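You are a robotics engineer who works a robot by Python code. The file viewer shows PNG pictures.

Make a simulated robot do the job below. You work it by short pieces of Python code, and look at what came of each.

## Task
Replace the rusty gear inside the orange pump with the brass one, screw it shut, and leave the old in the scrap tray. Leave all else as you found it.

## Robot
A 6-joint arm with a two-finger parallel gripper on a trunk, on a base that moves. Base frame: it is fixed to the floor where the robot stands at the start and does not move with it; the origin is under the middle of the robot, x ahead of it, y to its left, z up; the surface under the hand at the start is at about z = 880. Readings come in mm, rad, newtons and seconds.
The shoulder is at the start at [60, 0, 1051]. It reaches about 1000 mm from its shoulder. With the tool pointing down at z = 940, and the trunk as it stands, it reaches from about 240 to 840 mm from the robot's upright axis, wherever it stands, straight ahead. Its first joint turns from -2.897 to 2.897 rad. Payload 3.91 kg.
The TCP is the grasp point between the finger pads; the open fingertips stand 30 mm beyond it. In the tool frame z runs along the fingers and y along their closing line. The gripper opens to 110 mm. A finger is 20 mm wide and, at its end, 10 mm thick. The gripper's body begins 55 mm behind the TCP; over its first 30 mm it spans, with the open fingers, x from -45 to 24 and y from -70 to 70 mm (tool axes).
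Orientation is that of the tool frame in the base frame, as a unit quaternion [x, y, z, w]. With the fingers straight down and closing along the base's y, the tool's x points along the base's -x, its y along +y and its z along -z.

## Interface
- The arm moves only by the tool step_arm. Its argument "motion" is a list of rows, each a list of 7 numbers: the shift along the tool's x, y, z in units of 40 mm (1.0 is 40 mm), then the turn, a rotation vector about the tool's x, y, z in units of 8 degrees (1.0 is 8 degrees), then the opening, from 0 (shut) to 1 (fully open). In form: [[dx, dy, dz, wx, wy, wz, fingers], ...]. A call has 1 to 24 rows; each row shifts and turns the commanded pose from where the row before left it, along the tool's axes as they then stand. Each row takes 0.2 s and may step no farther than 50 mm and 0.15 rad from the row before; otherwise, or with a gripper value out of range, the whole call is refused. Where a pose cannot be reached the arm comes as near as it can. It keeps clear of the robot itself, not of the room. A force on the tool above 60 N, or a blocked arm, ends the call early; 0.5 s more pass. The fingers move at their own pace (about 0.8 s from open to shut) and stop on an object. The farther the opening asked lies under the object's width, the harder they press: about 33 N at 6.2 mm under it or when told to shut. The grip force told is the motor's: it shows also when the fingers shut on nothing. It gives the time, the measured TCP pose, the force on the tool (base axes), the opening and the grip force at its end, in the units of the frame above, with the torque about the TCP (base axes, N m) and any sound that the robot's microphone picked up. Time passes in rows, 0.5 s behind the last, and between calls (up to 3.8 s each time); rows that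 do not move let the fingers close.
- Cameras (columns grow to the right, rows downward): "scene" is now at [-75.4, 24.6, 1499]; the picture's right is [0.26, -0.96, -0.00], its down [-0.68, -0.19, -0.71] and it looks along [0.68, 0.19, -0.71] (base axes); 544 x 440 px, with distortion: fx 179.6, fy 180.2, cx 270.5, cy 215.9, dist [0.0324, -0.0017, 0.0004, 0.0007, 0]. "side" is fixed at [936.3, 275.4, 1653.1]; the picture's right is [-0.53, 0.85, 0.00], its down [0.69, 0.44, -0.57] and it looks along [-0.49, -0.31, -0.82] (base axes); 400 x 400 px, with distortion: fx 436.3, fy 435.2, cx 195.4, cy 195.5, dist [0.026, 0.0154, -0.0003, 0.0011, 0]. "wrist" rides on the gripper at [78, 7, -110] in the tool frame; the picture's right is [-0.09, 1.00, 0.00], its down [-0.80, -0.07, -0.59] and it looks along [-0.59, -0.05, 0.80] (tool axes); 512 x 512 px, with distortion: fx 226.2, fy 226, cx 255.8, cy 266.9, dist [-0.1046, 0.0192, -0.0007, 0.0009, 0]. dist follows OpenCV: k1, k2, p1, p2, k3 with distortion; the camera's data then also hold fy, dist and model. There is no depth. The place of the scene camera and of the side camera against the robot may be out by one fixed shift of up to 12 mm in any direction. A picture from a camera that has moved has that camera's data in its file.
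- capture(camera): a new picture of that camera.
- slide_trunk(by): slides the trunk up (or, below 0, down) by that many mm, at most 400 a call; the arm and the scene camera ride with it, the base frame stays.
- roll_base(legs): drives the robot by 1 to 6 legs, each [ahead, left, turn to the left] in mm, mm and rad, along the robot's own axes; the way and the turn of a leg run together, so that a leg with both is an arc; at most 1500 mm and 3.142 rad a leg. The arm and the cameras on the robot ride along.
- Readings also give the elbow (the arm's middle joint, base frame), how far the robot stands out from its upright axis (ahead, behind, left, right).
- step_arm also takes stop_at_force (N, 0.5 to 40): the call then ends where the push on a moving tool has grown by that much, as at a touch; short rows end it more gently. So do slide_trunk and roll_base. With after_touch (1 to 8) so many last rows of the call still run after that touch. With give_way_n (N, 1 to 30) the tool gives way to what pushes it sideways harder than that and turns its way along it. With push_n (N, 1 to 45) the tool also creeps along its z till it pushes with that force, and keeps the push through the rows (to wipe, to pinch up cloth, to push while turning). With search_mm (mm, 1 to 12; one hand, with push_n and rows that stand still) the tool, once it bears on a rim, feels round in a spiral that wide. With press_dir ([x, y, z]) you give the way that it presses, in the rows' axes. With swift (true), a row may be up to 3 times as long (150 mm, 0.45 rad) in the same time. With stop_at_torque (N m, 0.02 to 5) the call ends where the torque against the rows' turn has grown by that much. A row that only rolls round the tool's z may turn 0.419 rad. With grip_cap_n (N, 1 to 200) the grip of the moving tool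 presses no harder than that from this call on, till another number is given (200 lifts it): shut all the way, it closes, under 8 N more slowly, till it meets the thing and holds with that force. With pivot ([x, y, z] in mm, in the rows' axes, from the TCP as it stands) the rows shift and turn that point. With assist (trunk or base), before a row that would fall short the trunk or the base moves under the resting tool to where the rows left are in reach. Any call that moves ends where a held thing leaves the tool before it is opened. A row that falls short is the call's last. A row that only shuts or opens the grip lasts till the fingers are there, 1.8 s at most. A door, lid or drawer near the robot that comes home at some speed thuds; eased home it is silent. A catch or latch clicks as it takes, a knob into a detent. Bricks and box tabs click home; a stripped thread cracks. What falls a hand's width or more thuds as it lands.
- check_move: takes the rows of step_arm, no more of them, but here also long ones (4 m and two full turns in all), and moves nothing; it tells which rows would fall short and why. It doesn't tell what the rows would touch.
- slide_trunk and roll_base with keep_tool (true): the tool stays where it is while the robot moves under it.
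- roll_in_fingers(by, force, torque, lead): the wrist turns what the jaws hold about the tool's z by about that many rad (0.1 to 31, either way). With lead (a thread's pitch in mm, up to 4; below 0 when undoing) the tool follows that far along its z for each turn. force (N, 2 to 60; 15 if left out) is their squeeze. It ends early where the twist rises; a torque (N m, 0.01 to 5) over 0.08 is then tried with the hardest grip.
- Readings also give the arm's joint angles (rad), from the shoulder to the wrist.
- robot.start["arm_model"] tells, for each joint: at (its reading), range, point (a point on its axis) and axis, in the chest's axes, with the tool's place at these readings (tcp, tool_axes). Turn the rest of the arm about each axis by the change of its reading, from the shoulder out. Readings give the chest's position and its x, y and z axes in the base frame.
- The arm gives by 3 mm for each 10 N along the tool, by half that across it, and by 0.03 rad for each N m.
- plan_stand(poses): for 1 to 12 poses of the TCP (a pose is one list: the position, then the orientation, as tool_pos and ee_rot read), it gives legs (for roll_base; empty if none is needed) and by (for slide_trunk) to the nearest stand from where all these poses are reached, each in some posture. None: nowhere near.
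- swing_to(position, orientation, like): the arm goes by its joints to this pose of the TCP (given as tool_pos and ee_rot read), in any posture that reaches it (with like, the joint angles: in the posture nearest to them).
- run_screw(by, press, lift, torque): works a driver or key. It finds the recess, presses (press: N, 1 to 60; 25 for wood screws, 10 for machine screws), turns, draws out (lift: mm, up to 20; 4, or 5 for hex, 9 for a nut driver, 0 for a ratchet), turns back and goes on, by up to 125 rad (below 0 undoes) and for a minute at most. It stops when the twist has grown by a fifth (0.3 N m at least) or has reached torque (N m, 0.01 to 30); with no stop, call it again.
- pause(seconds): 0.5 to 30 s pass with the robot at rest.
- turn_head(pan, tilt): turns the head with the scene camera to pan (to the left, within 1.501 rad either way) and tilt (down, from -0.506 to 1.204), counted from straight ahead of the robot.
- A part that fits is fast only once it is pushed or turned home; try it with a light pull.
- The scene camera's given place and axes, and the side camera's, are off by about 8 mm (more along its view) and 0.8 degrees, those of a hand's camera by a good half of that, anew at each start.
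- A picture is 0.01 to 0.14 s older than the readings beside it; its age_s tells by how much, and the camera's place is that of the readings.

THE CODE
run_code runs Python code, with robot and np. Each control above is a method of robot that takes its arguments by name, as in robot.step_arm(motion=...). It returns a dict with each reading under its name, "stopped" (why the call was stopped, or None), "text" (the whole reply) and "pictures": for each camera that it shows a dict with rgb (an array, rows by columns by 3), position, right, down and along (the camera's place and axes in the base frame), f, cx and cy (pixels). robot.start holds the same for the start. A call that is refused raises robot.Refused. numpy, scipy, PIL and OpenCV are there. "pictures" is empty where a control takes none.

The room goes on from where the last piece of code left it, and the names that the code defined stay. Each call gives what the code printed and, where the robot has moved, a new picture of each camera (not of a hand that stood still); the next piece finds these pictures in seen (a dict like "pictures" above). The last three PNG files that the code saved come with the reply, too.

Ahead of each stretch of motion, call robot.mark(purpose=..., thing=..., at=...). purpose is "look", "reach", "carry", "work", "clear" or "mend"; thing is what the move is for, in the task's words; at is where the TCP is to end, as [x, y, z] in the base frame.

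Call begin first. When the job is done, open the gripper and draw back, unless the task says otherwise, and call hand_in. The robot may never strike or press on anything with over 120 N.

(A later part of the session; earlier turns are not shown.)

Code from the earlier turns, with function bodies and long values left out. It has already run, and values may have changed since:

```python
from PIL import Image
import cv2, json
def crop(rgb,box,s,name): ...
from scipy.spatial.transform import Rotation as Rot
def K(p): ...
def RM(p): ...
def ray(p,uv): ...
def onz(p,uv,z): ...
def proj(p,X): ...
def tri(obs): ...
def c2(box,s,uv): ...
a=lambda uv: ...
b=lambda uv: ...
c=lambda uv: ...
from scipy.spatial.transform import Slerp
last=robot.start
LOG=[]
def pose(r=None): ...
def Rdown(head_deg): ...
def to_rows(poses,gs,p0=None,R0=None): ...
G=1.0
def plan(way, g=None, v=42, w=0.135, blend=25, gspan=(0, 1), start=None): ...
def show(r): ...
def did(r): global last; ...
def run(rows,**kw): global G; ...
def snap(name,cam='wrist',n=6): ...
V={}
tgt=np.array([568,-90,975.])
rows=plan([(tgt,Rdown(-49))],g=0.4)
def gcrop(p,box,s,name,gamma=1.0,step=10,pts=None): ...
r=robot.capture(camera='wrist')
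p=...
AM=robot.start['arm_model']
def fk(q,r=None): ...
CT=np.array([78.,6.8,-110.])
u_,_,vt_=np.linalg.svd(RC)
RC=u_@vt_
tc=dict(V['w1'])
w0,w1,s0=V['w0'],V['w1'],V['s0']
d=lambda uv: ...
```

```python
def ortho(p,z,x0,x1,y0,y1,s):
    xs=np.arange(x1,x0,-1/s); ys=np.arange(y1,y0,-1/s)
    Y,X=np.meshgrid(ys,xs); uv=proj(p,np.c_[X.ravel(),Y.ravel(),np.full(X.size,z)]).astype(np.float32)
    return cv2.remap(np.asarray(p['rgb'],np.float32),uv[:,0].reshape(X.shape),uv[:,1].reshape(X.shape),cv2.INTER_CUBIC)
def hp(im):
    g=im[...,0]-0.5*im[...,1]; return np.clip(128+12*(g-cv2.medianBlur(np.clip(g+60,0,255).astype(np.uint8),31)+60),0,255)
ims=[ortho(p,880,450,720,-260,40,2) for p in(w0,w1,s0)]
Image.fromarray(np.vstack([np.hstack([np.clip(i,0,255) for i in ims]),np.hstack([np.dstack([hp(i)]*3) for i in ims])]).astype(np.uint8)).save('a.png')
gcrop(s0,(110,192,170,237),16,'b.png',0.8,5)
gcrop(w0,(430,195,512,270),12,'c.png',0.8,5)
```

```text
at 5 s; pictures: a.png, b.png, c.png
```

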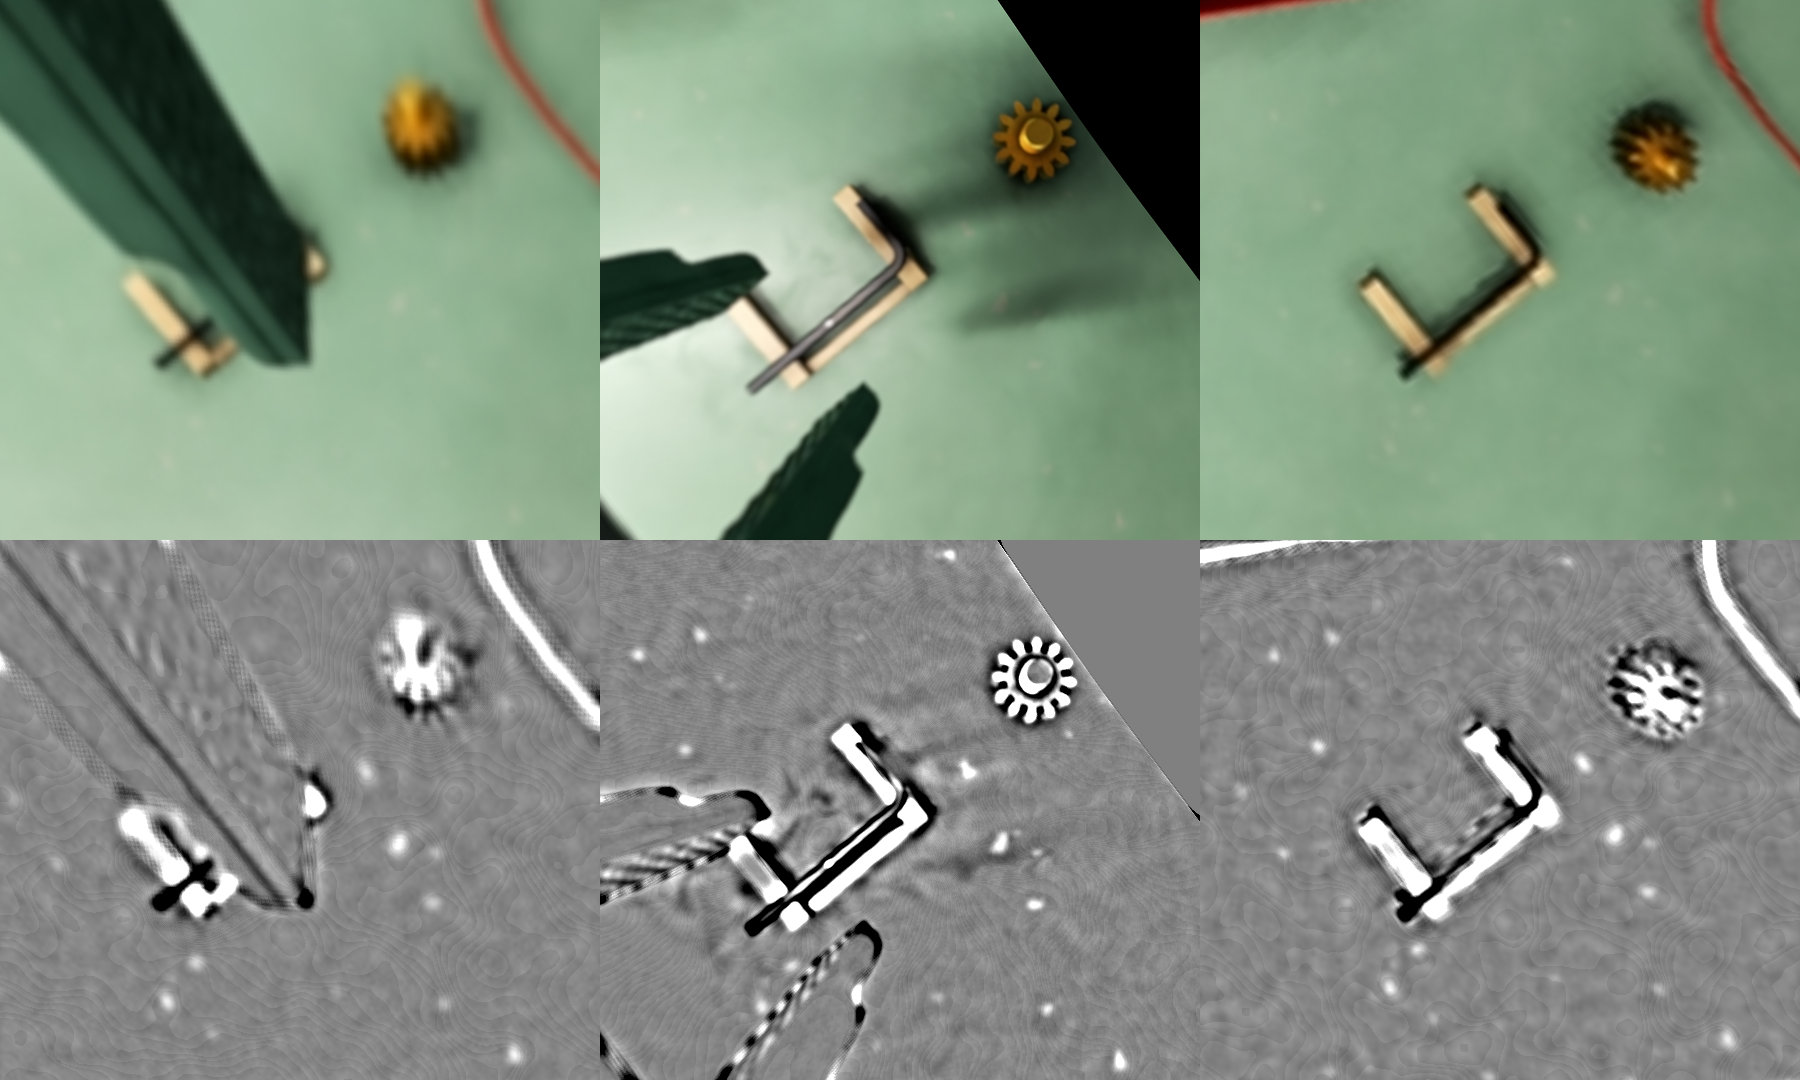

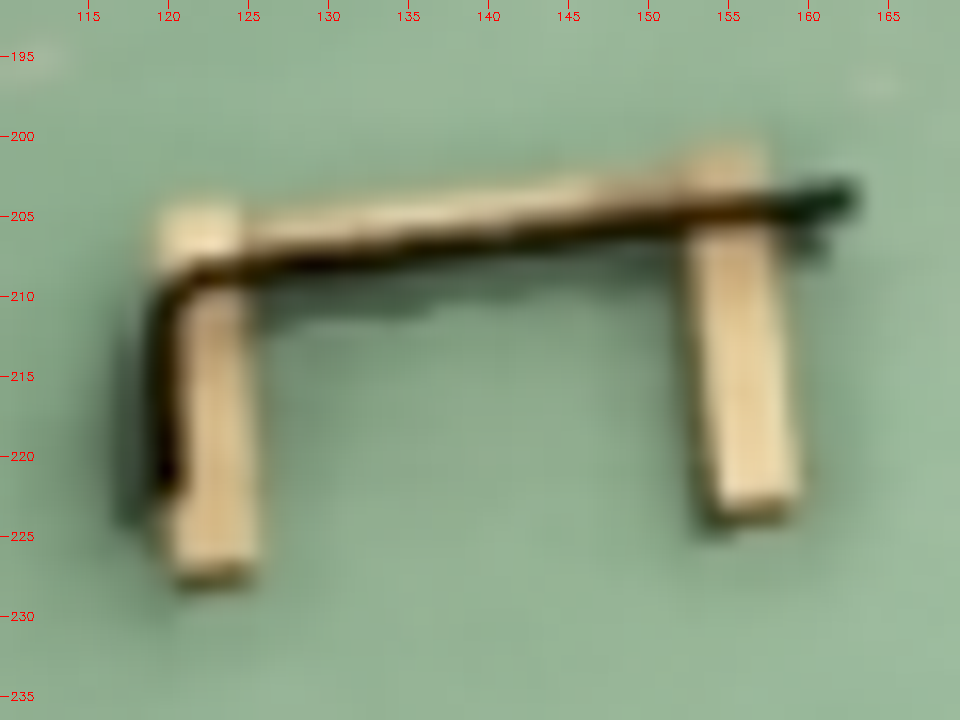

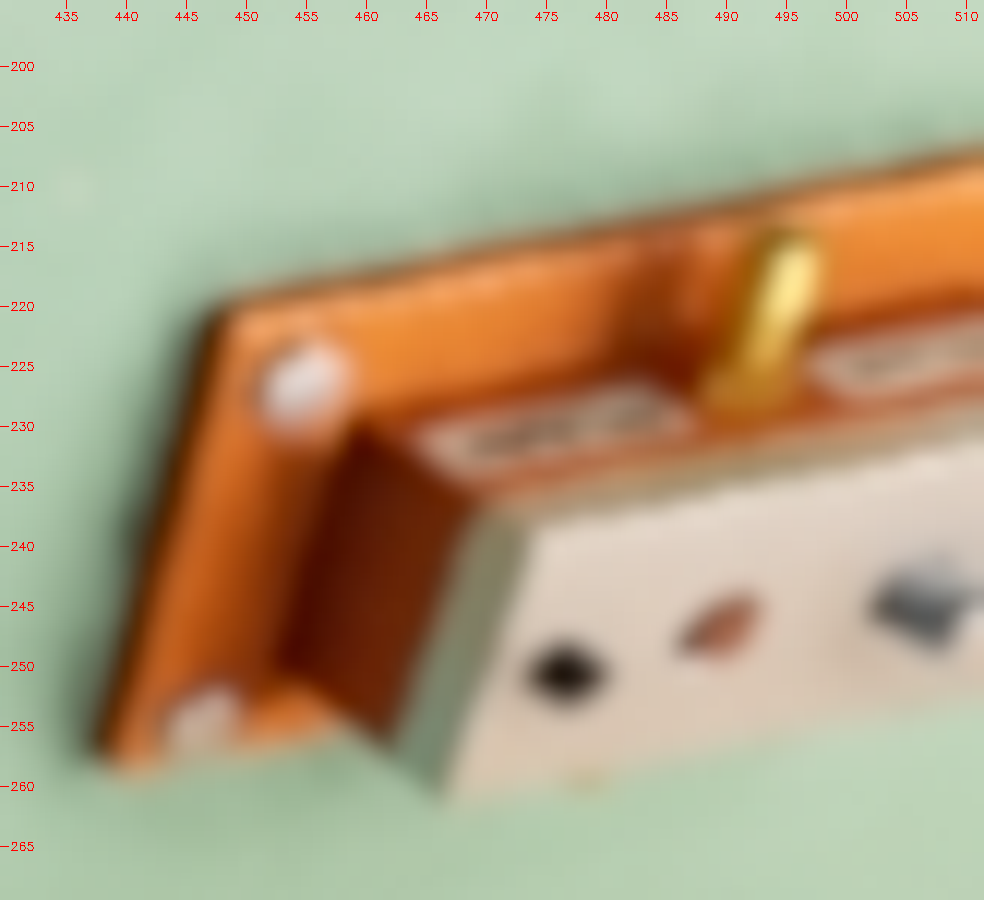

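```python
from scipy.optimize import least_squares
from scipy import ndimage as ndi
def spot(p,xy,z=880,rad=3):
    s=4;h=12
    im=ortho(p,z,xy[0]-h,xy[0]+h,xy[1]-h,xy[1]+h,s); g=im[...,0]/(im[...,1]+5)
    g=ndi.gaussian_filter(g,1.3*s)-ndi.gaussian_filter(g,3*s)
    c0=h*s; w=int(rad*s); sub=g[c0-w:c0+w+1,c0-w:c0+w+1]; i,j=np.unravel_index(sub.argmax(),sub.shape); i+=c0-w;j+=c0-w
    return tuple(proj(p,[xy[0]+h-i/s,xy[1]+h-j/s,z])[0])
OBS={}
T_={'w0':dict(a=(367,232),b=(398,304),c=(432,362),d=(197,422),e=(167,461),f=(444,463),g=(515,514),h=(336,455),m=(216,492)),
'w1':dict(a=(367,229),b=(400,302),c=(435,364),d=(192,426),e=(161,465),f=(447,469),g=(520,520),h=(337,457),i=(100,95),j=(38,115),k=(85,209),l=(349,14)),
's0':dict(a=(384,223),b=(414,294),c=(448,351),d=(218,409),e=(190,447),f=(459,449),g=(528,499),i=(132,98),j=(74,116),k=(118,206),l=(367,21),m=(237,477))}
for v,dd in T_.items():
    for n,(u_,v_) in dd.items(): OBS.setdefault('T'+n,{})[v]=spot(V[v],(720-v_/2,40-u_/2))
OBS['ktip']={'w0':(380.3,220.2),'w1':(257.6,265.7),'s0':(163.2,203.9)}
OBS['kshort']={'w1':(207.8,174.2),'s0':(119.9,222.5)}
OBS['L0o']={'w1':(266,167.5),'s0':(119.3,204.3)}
OBS['L1o']={'w1':(196.3,174.3),'s0':(120.3,226.8)}
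OBS['L1i']={'w1':(198.8,186.5),'s0':(125.7,226.3)}
OBS['R0o']={'w1':(269.5,252.7),'s0':(157.2,200.7),'w0':(369.9,218.3)}
OBS['bolt1']={'w0':(454.8,226.5),'s0':a((318,193))}
OBS['c1']={'w0':(474,238.5),'s0':a((362,165))}
OBS['c4']={'w0':(466.5,261.5),'s0':a((284,337))}
FING=[(110,-1,1,(167.8,236.6)),(110,1,1,(340.2,222.6)),(110,-1,-1,(175.8,260.5)),(43.7,-1,1,(217,233)),(43.7,1,1,(288,227)),(43.7,-1,-1,(221.7,258))]
def adj(p,d):
    q=dict(p); M=RM(p); u_,_,vt_=np.linalg.svd(M); M=u_@vt_
    q['position']=np.array(p['position'])+M.T@d[:3]; M=Rot.from_rotvec(d[3:6]).as_matrix().T@M
    q['right'],q['down'],q['along']=M
    if len(d)>6: q['f']=p['f']*(1+d[6]); q['fy']=p['fy']*(1+d[6])
    return q
CAL={'w':np.zeros(7),'s':np.zeros(7),'c':np.zeros(7)}; PT={}; VD={}
def cam(n):
    q=adj(V[n],CAL[n[0]])
    return adj(q,VD[n]) if n in VD else q
def BA(fw=1.0,extra=None,verbose=True):
    global ZT,FP
    names=[n for n in OBS if len(OBS[n])>1]; views=sorted({v for n in names for v in OBS[n]}); wv=[v for v in views if v[0]=='w']
    X0=[PT.get(n,tri([(cam(v),uv) for v,uv in OBS[n].items()])[0]) for n in names]
    x0=np.r_[CAL['w'],CAL['s'],885,0,0,0,np.zeros(6*len(wv)),np.ravel(X0)]
    def un(x): return x[:7],x[7:14],x[14],x[15:18],x[18:18+6*len(wv)].reshape(-1,6),x[18+6*len(wv):].reshape(-1,3)
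    idx={v:[i for i,n in enumerate(names) if v in OBS[n]] for v in views}
    def res(x,pr=False):
        dw,ds,zt,fp,vd,X=un(x); out=[dw/np.array([3,3,5,.006,.006,.006,.004]),ds/np.array([8,8,12,.012,.012,.012,.004]),fp/np.array([1,1.,1.5]),(vd/np.array([.3,.3,.3,.0008,.0008,.0008])).ravel()]
        for v in views:
            q=adj(adj(V[v],dw),vd[wv.index(v)]) if v[0]=='w' else adj(V[v],ds)
            e=proj(q,X[idx[v]])-np.array([OBS[names[i]][v] for i in idx[v]]); out.append(e.ravel()/0.35)
            if pr: print(v,'rms %.2f'%np.sqrt((e**2).mean()),[(names[i],np.round(k,1).tolist()) for i,k in zip(idx[v],e) if abs(k).max()>0.8])
        out.append(np.array([(X[i,2]-zt)/0.05 for i,n in enumerate(names) if n[0]=='T']))
        e=proj(adj(tc,dw),[[sx*(10+fp[0]),sy*(g/2+fp[1]),30+fp[2]] for g,sy,sx,uv in FING])-np.array([f[3] for f in FING]); out.append(fw*e.ravel()/0.5)
        if pr: print('fing',e.ravel())
        if extra: out.append(np.array(extra(dict(zip(names,X)),zt)))
        return np.concatenate(out)
    s=least_squares(res,x0,x_scale='jac',loss='soft_l1',f_scale=2); dw,ds,ZT,FP,vd,X=un(s.x)
    CAL['w'],CAL['s']=dw,ds; PT.update(zip(names,X)); VD.update(zip(wv,vd))
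    sd=np.sqrt(np.diag(np.linalg.pinv(s.jac.T@s.jac)))
    res(s.x,verbose); print('w',np.round(dw,4).tolist(),'sd',np.round(sd[:7],4).tolist(),'\ns',np.round(ds,4).tolist(),'\ntable',ZT,sd[14],'fing',FP)
    for n in names:
        if n[0]!='T': print(n,PT[n])
BA(0); BA(1)
```

```text
s0 rms 0.25 [('Td', [-0.4, -0.9])]
w0 rms 0.31 []
w1 rms 0.24 [('Td', [-1.0, 0.2])]
fing [ 2.69 -5.98 -6.31 -5.45  2.83 -5.55  0.96 -6.77 -4.39 -6.2   1.34 -6.61]
w [2.3814, 0.623, 3.8959, -0.0001, 0.0015, 0.0019, 0.0026] sd [1.4734, 2.444, 3.4744, 0.0038, 0.004, 0.0046, 0.004] 
s [3.3491, -2.5544, -10.1096, 0.0041, 0.0082, -0.0041, -0.0003] 
table 887.9606158289386 4.140929345248074 fing [ 0.  0. -0.]
ktip [530.71 -46.96 898.82]
kshort [615.15 -95.97 898.22]
L0o [ 580.35 -126.19  896.64]
L1o [622.7  -90.05 896.42]
L1i [616.28 -82.13 895.7 ]
R0o [528.37 -64.08 894.12]
bolt1 [550.87 101.98 901.66]
c1 [557.02 115.34 937.55]
c4 [606.55 123.13 939.05]
s0 rms 0.24 [('Td', [-0.3, -0.9])]
w0 rms 0.32 [('Td', [-0.7, -0.8])]
w1 rms 0.24 [('Td', [-1.0, 0.2])]
fing [-0.24  0.34 -0.11  0.41  0.17  0.45 -0.2  -0.48 -0.02 -0.24  0.28 -0.62]
w [0.9436, -3.7078, 8.8661, -0.001, 0.0038, 0.0022, 0.0022] sd [0.4283, 1.0249, 1.716, 0.0031, 0.0024, 0.0027, 0.0039] 
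s [3.8386, 1.0108, -9.9431, 0.0028, 0.0085, -0.005, -0.0004] 
table 880.3207637307022 1.9300043462627001 fing [-0.31  0.95 -0.88]
ktip [531.14 -46.2  891.27]
kshort [616.15 -95.46 890.78]
L0o [ 581.21 -125.85  889.2 ]
L1o [623.73 -89.51 888.95]
L1i [617.27 -81.56 888.22]
R0o [528.79 -63.41 886.53]
bolt1 [551.26 103.6  894.31]
c1 [557.4 117.  930.4]
c4 [607.22 124.89 931.99]
at 5 s; pictures: none, as the robot has not moved
```

```python
def rect(p,c0,head,hx,hy,s):
    # top view: picture's up = heading, left = heading+90
    h=np.radians(head); e1=np.array([np.cos(h),np.sin(h),0]); e2=np.array([-np.sin(h),np.cos(h),0])
    A,B=np.meshgrid(np.linspace(hx,-hx,int(2*hx*s)+1),np.linspace(hy,-hy,int(2*hy*s)+1),indexing='ij')
    uv=proj(p,np.array(c0)+A.reshape(-1,1)*e1+B.reshape(-1,1)*e2).astype(np.float32)
    return cv2.remap(np.asarray(p['rgb'],np.float32),uv[:,0].reshape(A.shape),uv[:,1].reshape(A.shape),cv2.INTER_CUBIC)
def grid(im,s,step=10,gamma=1.0,lines=False):
    im=(np.clip(im/255,0,1)**gamma*255).astype(np.uint8).copy(); H,W=im.shape[:2]; cy,cx=H//2,W//2
    for i in range(-30,31):
        for j in range(-30,31):
            cv2.circle(im,(int(cx-j*step*s),int(cy-i*step*s)),1,(0,255,255) if (i or j) else (255,0,0),-1)
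        cv2.putText(im,str(i*step),(int(cx-i*step*s)-8,12),0,0.4,(255,0,0),1); cv2.putText(im,str(i*step),(2,int(cy-i*step*s)+4),0,0.4,(255,0,0),1)
    return im
def save(im,n): Image.fromarray(np.clip(im,0,255).astype(np.uint8)).save(n)
q=cam('w1'); A_=onz(q,(257.6,265.7),890.7);B_=onz(q,(250.5,185),890.7); print(A_,B_,np.degrees(np.arctan2(*(B_-A_)[[1,0]])))
e1=(B_-A_)/np.linalg.norm(B_-A_); S_=onz(q,(207.8,174.2),890.7); KB=A_+e1*((S_-A_)@e1); print(KB,np.linalg.norm(KB-A_),np.linalg.norm(S_-KB))
KH=np.degrees(np.arctan2(e1[1],e1[0]))
im=rect(q,KB-40*e1,KH,55,50,9); save(grid(im,9,5,0.7),'a.png')
for row in (250,400,900): print(np.round(im[row,450-45:450+46:5,1]).astype(int))
save(grid(rect(cam('s0'),[576,172,931],99,80,50,6),6,10),'b.png')
```

```text
[530.99 -45.57 890.7 ] [ 583.43 -107.81  890.7 ] -49.88866365353554
[ 590.86 -116.63  890.7 ] 92.92070657838983 32.97274480323581
[179 178 175 159 130  99  80  82  94 101 100  90  70  52  50  63  77  82  82]
[202 200 196 177 149 121 113 128 141 149 145 133 106  82  70  77  92 101 103]
[211 210 201 187 159 131 111 110 114 119 114 103  90  97 121 154 181 199 205]
at 5 s; pictures: a.png, b.png
```

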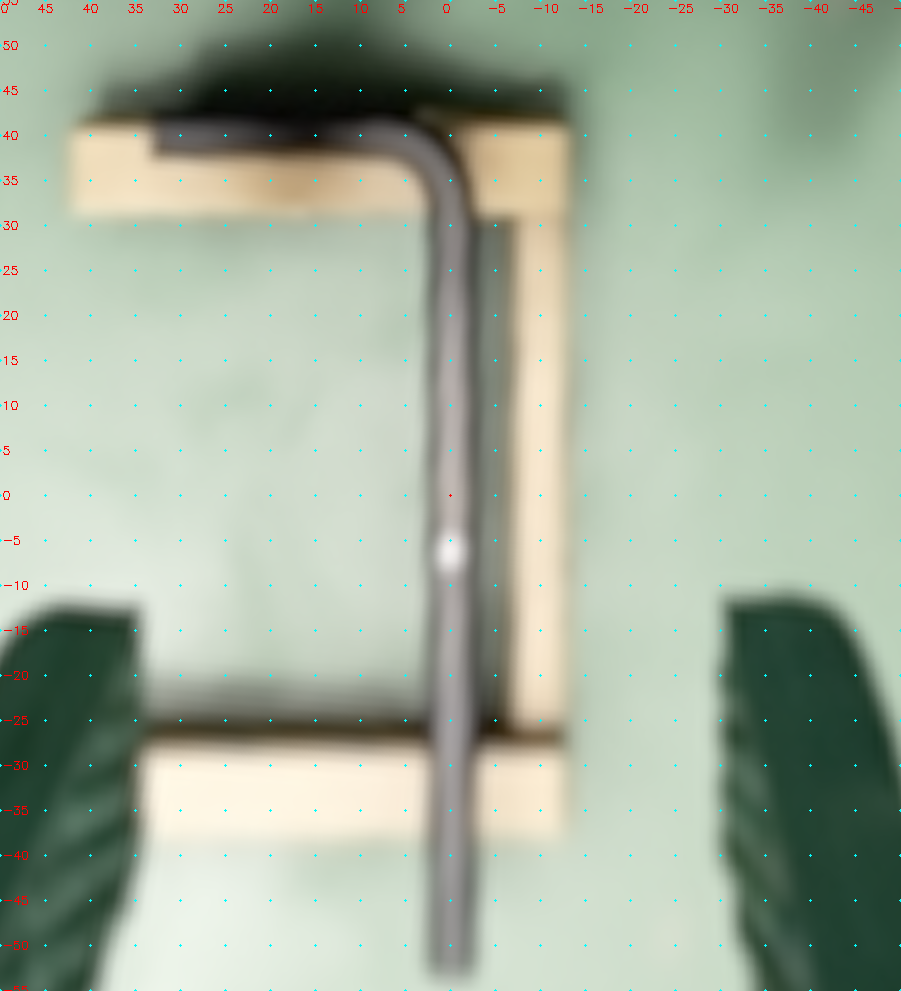

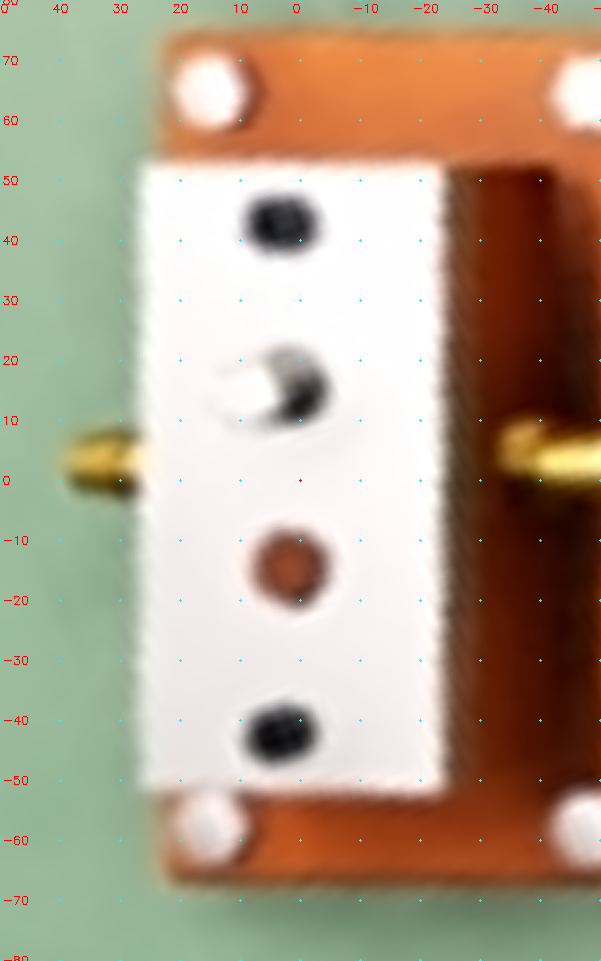

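```python
def campose(p):
    M=RM(p); u_,_,vt_=np.linalg.svd(M); M=u_@vt_
    R=Rot.from_matrix(M.T@RC); return np.array(p['position'])-R.apply(CT),R
def est():
    p=last['pictures'].get('wrist') or robot.capture(camera='wrist')['pictures']['wrist']
    return campose(p)
def hd(R): M=R.as_matrix(); return np.degrees(np.arctan2(M[1,0],M[0,0]))
for k in('w0','w1'): p_,R_=campose(V[k]); print(p_,hd(R_),R_.as_matrix()[:,2].round(4).tolist())
KG=KB-23*e1; KG[2]=916.3
robot.mark(purpose='reach',thing='hex key',at=KG.tolist())
r=run(plan([(KG+[0,0,9],Rdown(KH))],g=0.17,v=25,start=est()))
print(KG,est()[0],hd(est()[1]),fk(last['joint angles'])[0])
p=snap('w2'); q=cam('w2')
gcrop(p,(156,90,356,290),5,'a.png',0.6,pts=proj(q,[A_,B_,S_,KB]))
```

```text
[ 423.43 -262.38 1151.34] -179.97555783998794 [-0.0006, 0.0008, -1.0]
[568.97 -91.61 975.33] -49.234214576524366 [-0.0031, -0.0002, -1.0]
t 6.0 pos [574.3 -97.7 925. ] head -49.7 z [-0.002, 0.001, -1.0] F [-1.0, -0.4, 0.2] M [0.0, 0.01, 0.02] gap 18.3 grip 0.2 q [0.063, 0.777, 0.0, 1.459, 0.002, 0.904, -2.339] stopped None
   > joints allow a turn about the tool's z of: [5.236, -0.524]
[576.04 -99.04 916.3 ] [573.94 -96.73 924.94] -49.7169897888658 [574.92 -98.32 926.53]
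at 6 s; pictures: scene, wrist, side, a.png
```

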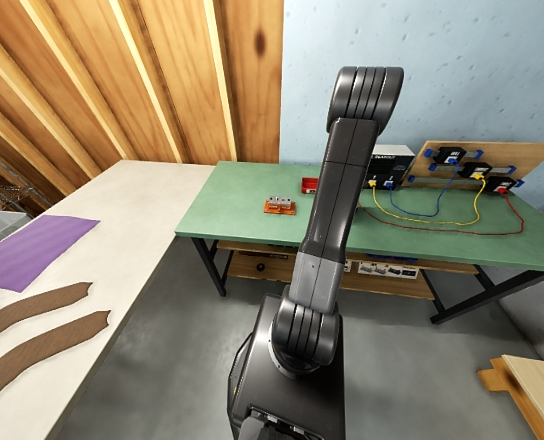

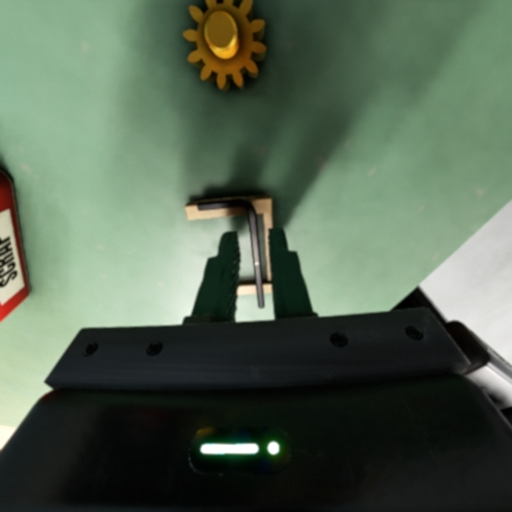

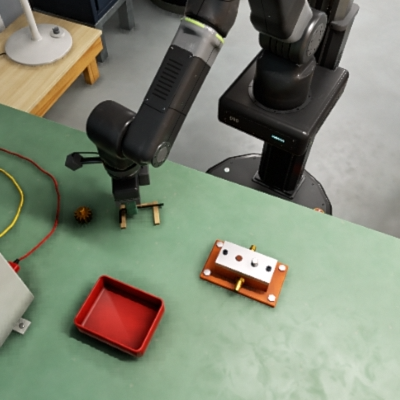

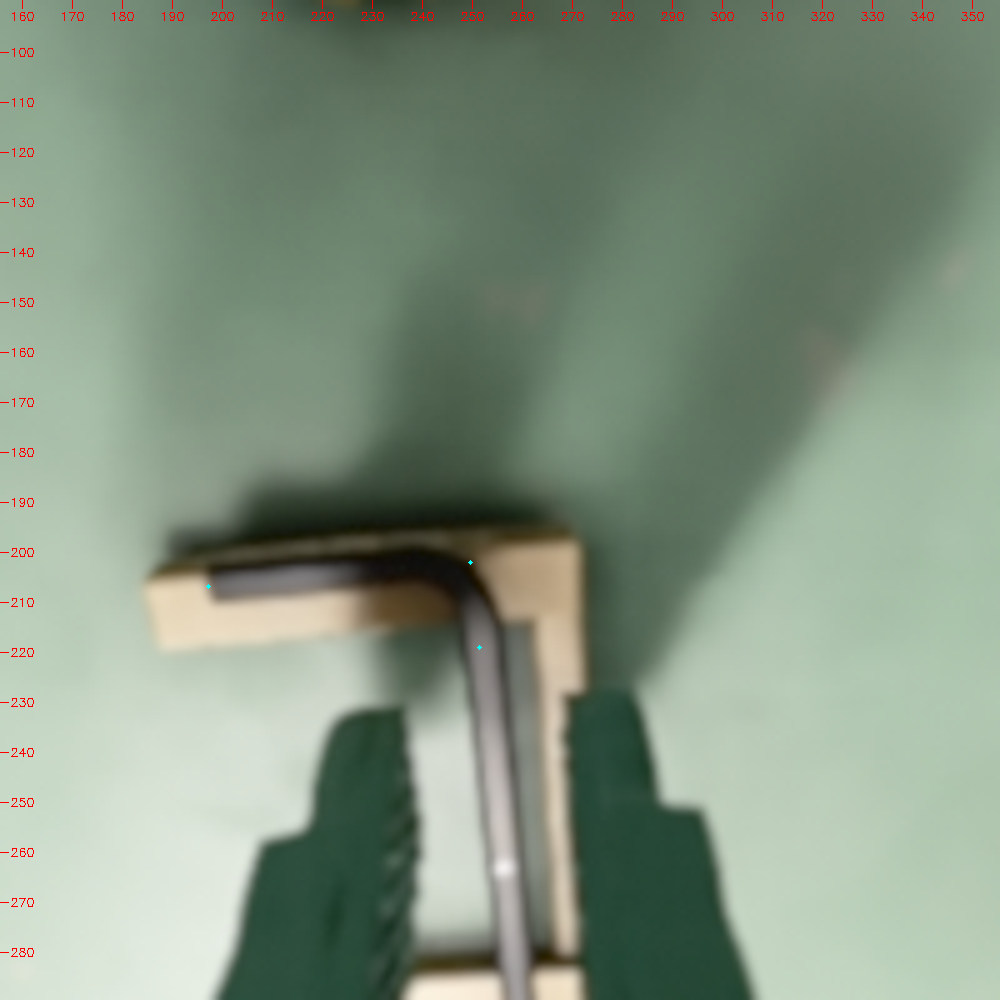

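```python
tg=KG+Rdown(KH).apply([0,0.4,0])
r=run(plan([(tg,Rdown(KH))],v=6,start=est()),stop_at_force=6)
print(tg,est()[0],hd(est()[1]))
if not r['stopped']:
    r=run([[0,0,0,0,0,0,0]])
p=snap('w3'); q=cam('w3'); print(est()[0])
gcrop(p,(176,170,336,330),6,'a.png',0.6,pts=proj(q,[A_,B_,S_,KB]))
```

```text
t 7.0 pos [ 576.8 -100.3  916.5] head -49.7 z [-0.002, 0.001, -1.0] F [-0.4, 0.3, -0.4] M [0.02, -0.05, 0.01] gap 18.3 grip 0.0 q [0.066, 0.794, 0.0, 1.452, 0.002, 0.894, -2.342] stopped None
   > joints allow a turn about the tool's z of: [5.236, -0.524]
[575.73 -99.3  916.3 ] [ 577.51 -100.48  918.13] -49.67971189320974
t 7.8 pos [ 576.4 -100.5  916. ] head -49.7 z [0.005, -0.003, -1.0] F [0.2, -0.3, 0.4] M [0.03, -0.01, -0.04] gap 4.9 grip 32.8 q [0.066, 0.792, 0.0, 1.459, -0.002, 0.883, -2.339] stopped None
   > mean force: [-0.23, 0.12, -0.3]
   > joints allow a turn about the tool's z of: [5.236, -0.524]
[ 576.95 -100.1   917.38]
at 8 s; pictures: scene, wrist, side, a.png
```

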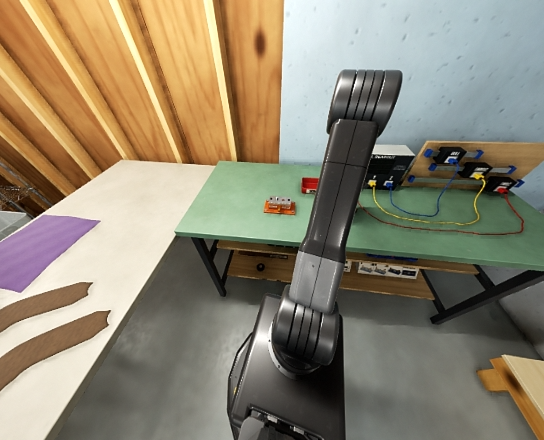

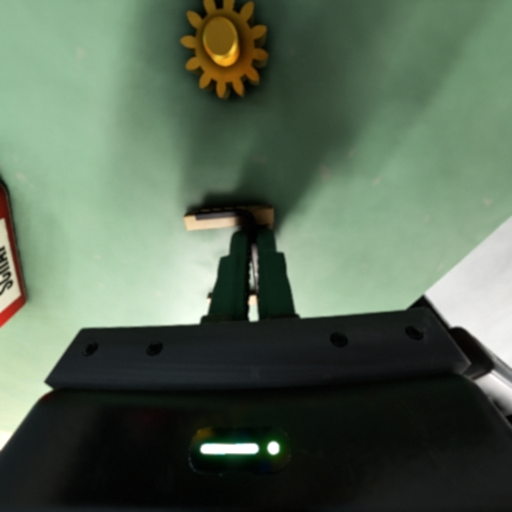

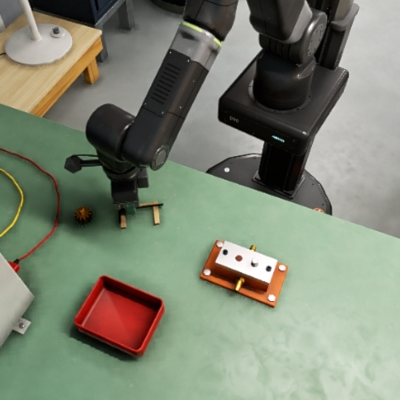

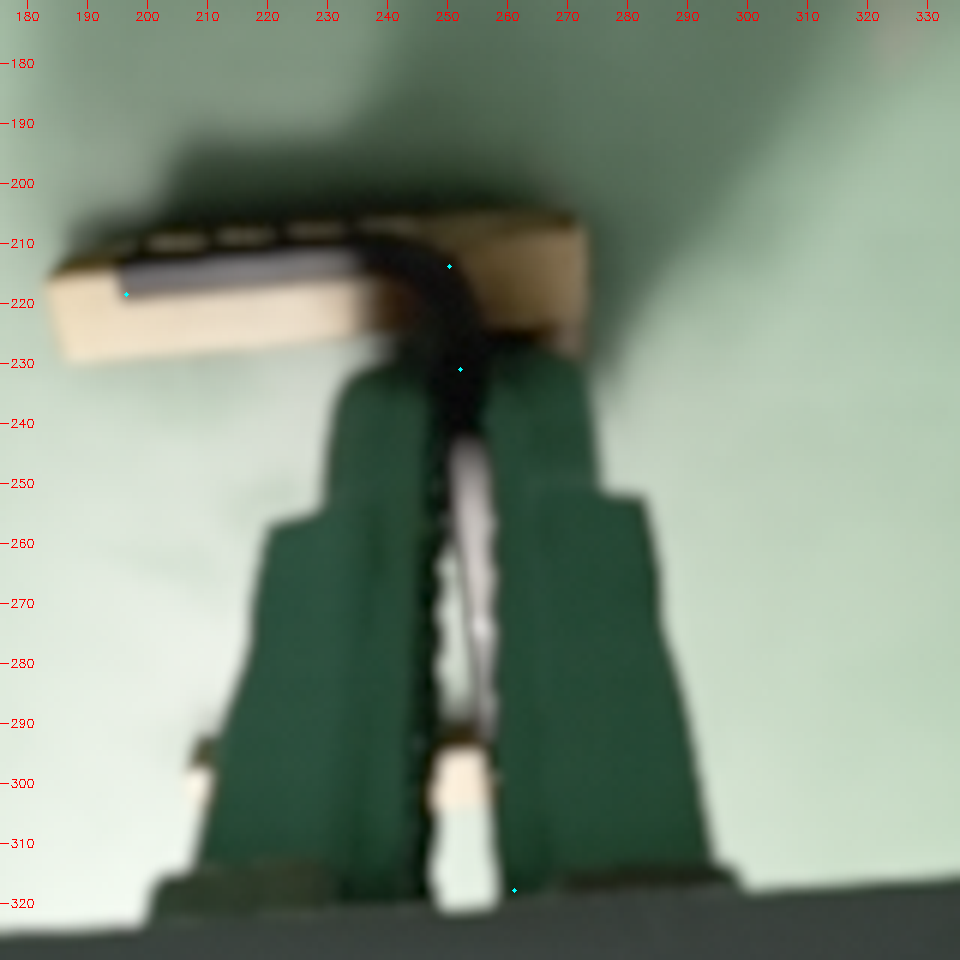

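```python
def est():
    p=last['pictures'].get('wrist') or robot.capture(camera='wrist')['pictures']['wrist']
    a_,Ra=campose(p); b_,Rb=pose()
    return (a_+b_)/2,Rot.concatenate([Ra,Rb]).mean()
KPICK=est()
PC=np.array([574.5,172.1,931.]); PH=99.
def PF(u,n,z=0):
    h=np.radians(PH); return PC+u*np.array([np.cos(h),np.sin(h),0])+n*np.array([-np.sin(h),np.cos(h),0])+[0,0,z]
tg=PF(-11,21.5,55)
rows=plan([(KG+[0,0,35],Rdown(KH)),(np.array([570,-20,995.]),Rdown(-100)),(PF(-20,21.5,64),Rdown(-168)),(tg,Rdown(PH+90))],start=est())
print(len(rows),robot.check_move(motion=rows)['text'])
robot.mark(purpose='carry',thing='hex key',at=PF(-11,21.5,31).tolist())
r=run(rows); print(tg,est()[0])
p=snap('w4'); q=cam('w4')
gcrop(p,(156,170,376,330),5,'a.png',0.6,pts=proj(q,[PF(u,n) for u in(-52.5,52.5) for n in(-25,25)]+[PF(-42.5,0,6),PF(42.5,0,6)]))
```

```text
18 every row is in reach
t 11.3 pos [559.4 104.8 993.5] head -150.7 z [-0.005, -0.003, -1.0] F [-0.1, -0.2, 0.6] M [-0.02, 0.03, 0.02] gap 0.0 grip 24.5 q [-0.335, 0.646, 0.0, 1.452, 0.0, 1.045, -0.175] stopped stopped in row 15: the held thing left the tool; the commanded pose is now the measured one
   > joints allow a turn about the tool's z of: [3.142, -2.793]
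   > stopped in row 15: the held thing left the tool; the commanded pose is now the measured one
[554.99 157.87 986.  ] [559.21 104.97 994.3 ]
at 12 s; pictures: scene, wrist, side, a.png
```

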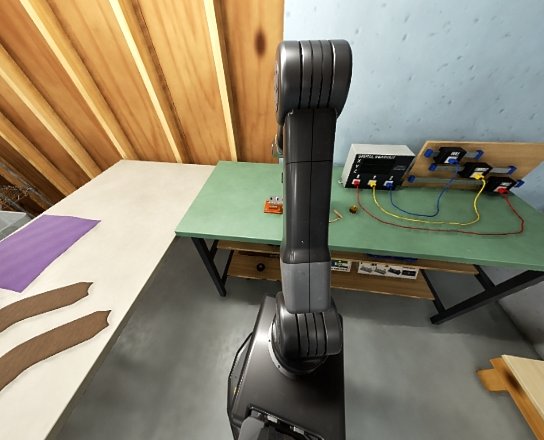

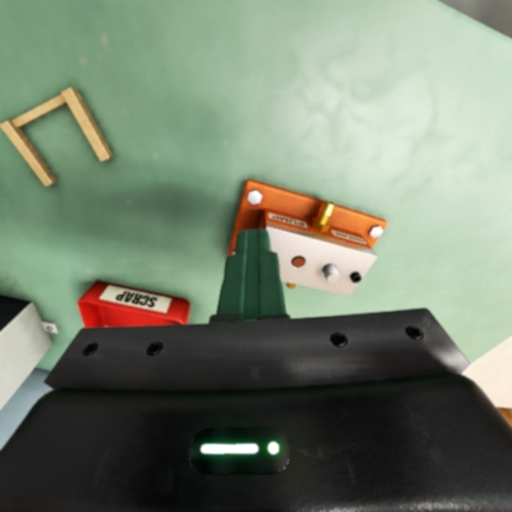

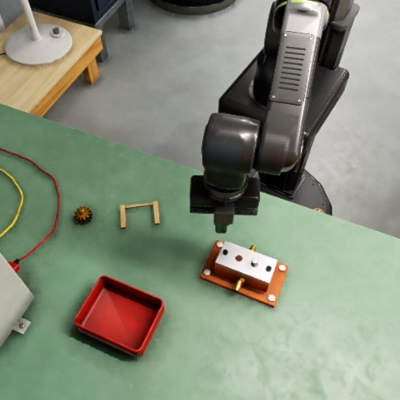

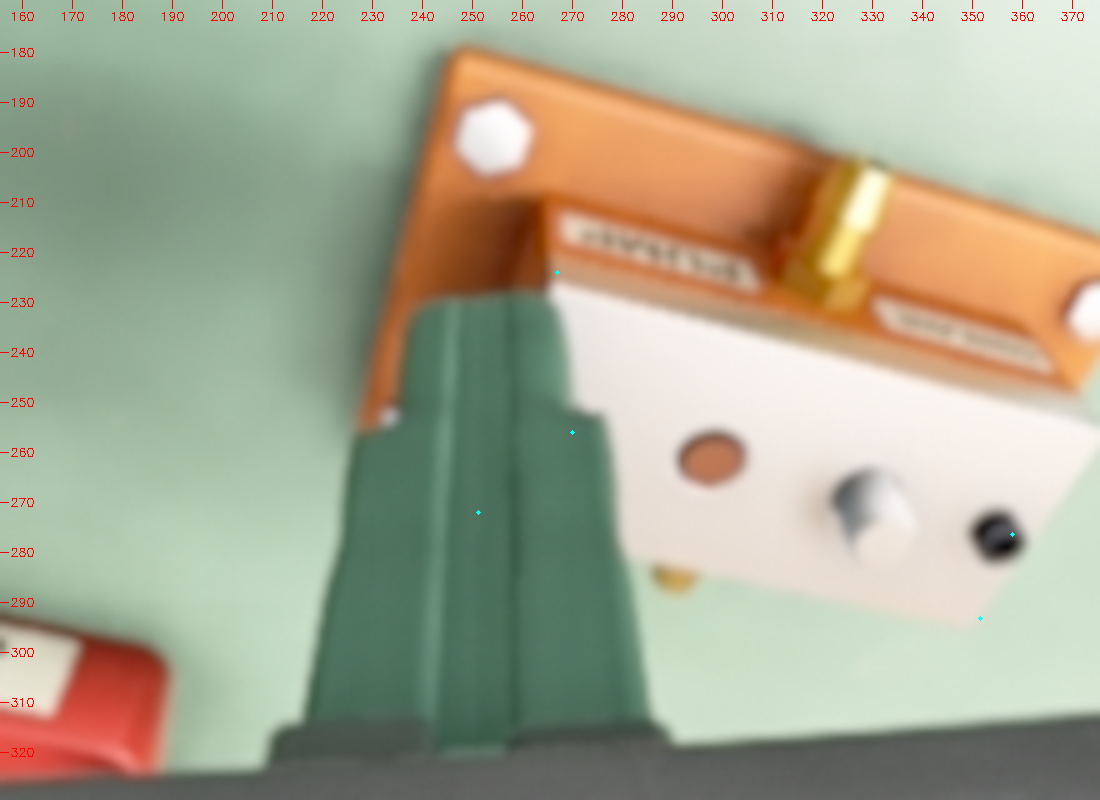

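```python
s2=snap('s2','side'); c1=snap('c1','scene'); w5=snap('w5')
print(robot.capture(camera='side')['text'])
df=np.abs(s2['rgb']/s2['rgb'][300:].mean()-V['s0']['rgb']/V['s0']['rgb'][300:].mean())*400
save(cv2.resize(np.hstack([s2['rgb'],df]),None,fx=2.4,fy=2.4,interpolation=cv2.INTER_CUBIC),'a.png')
gcrop(c1,(140,120,544,400),4,'b.png',0.6,50)
gcrop(w5,(0,0,512,400),3,'c.png',0.8,50)
```

```text
taken
at 12 s; pictures: a.png, b.png, c.png
```

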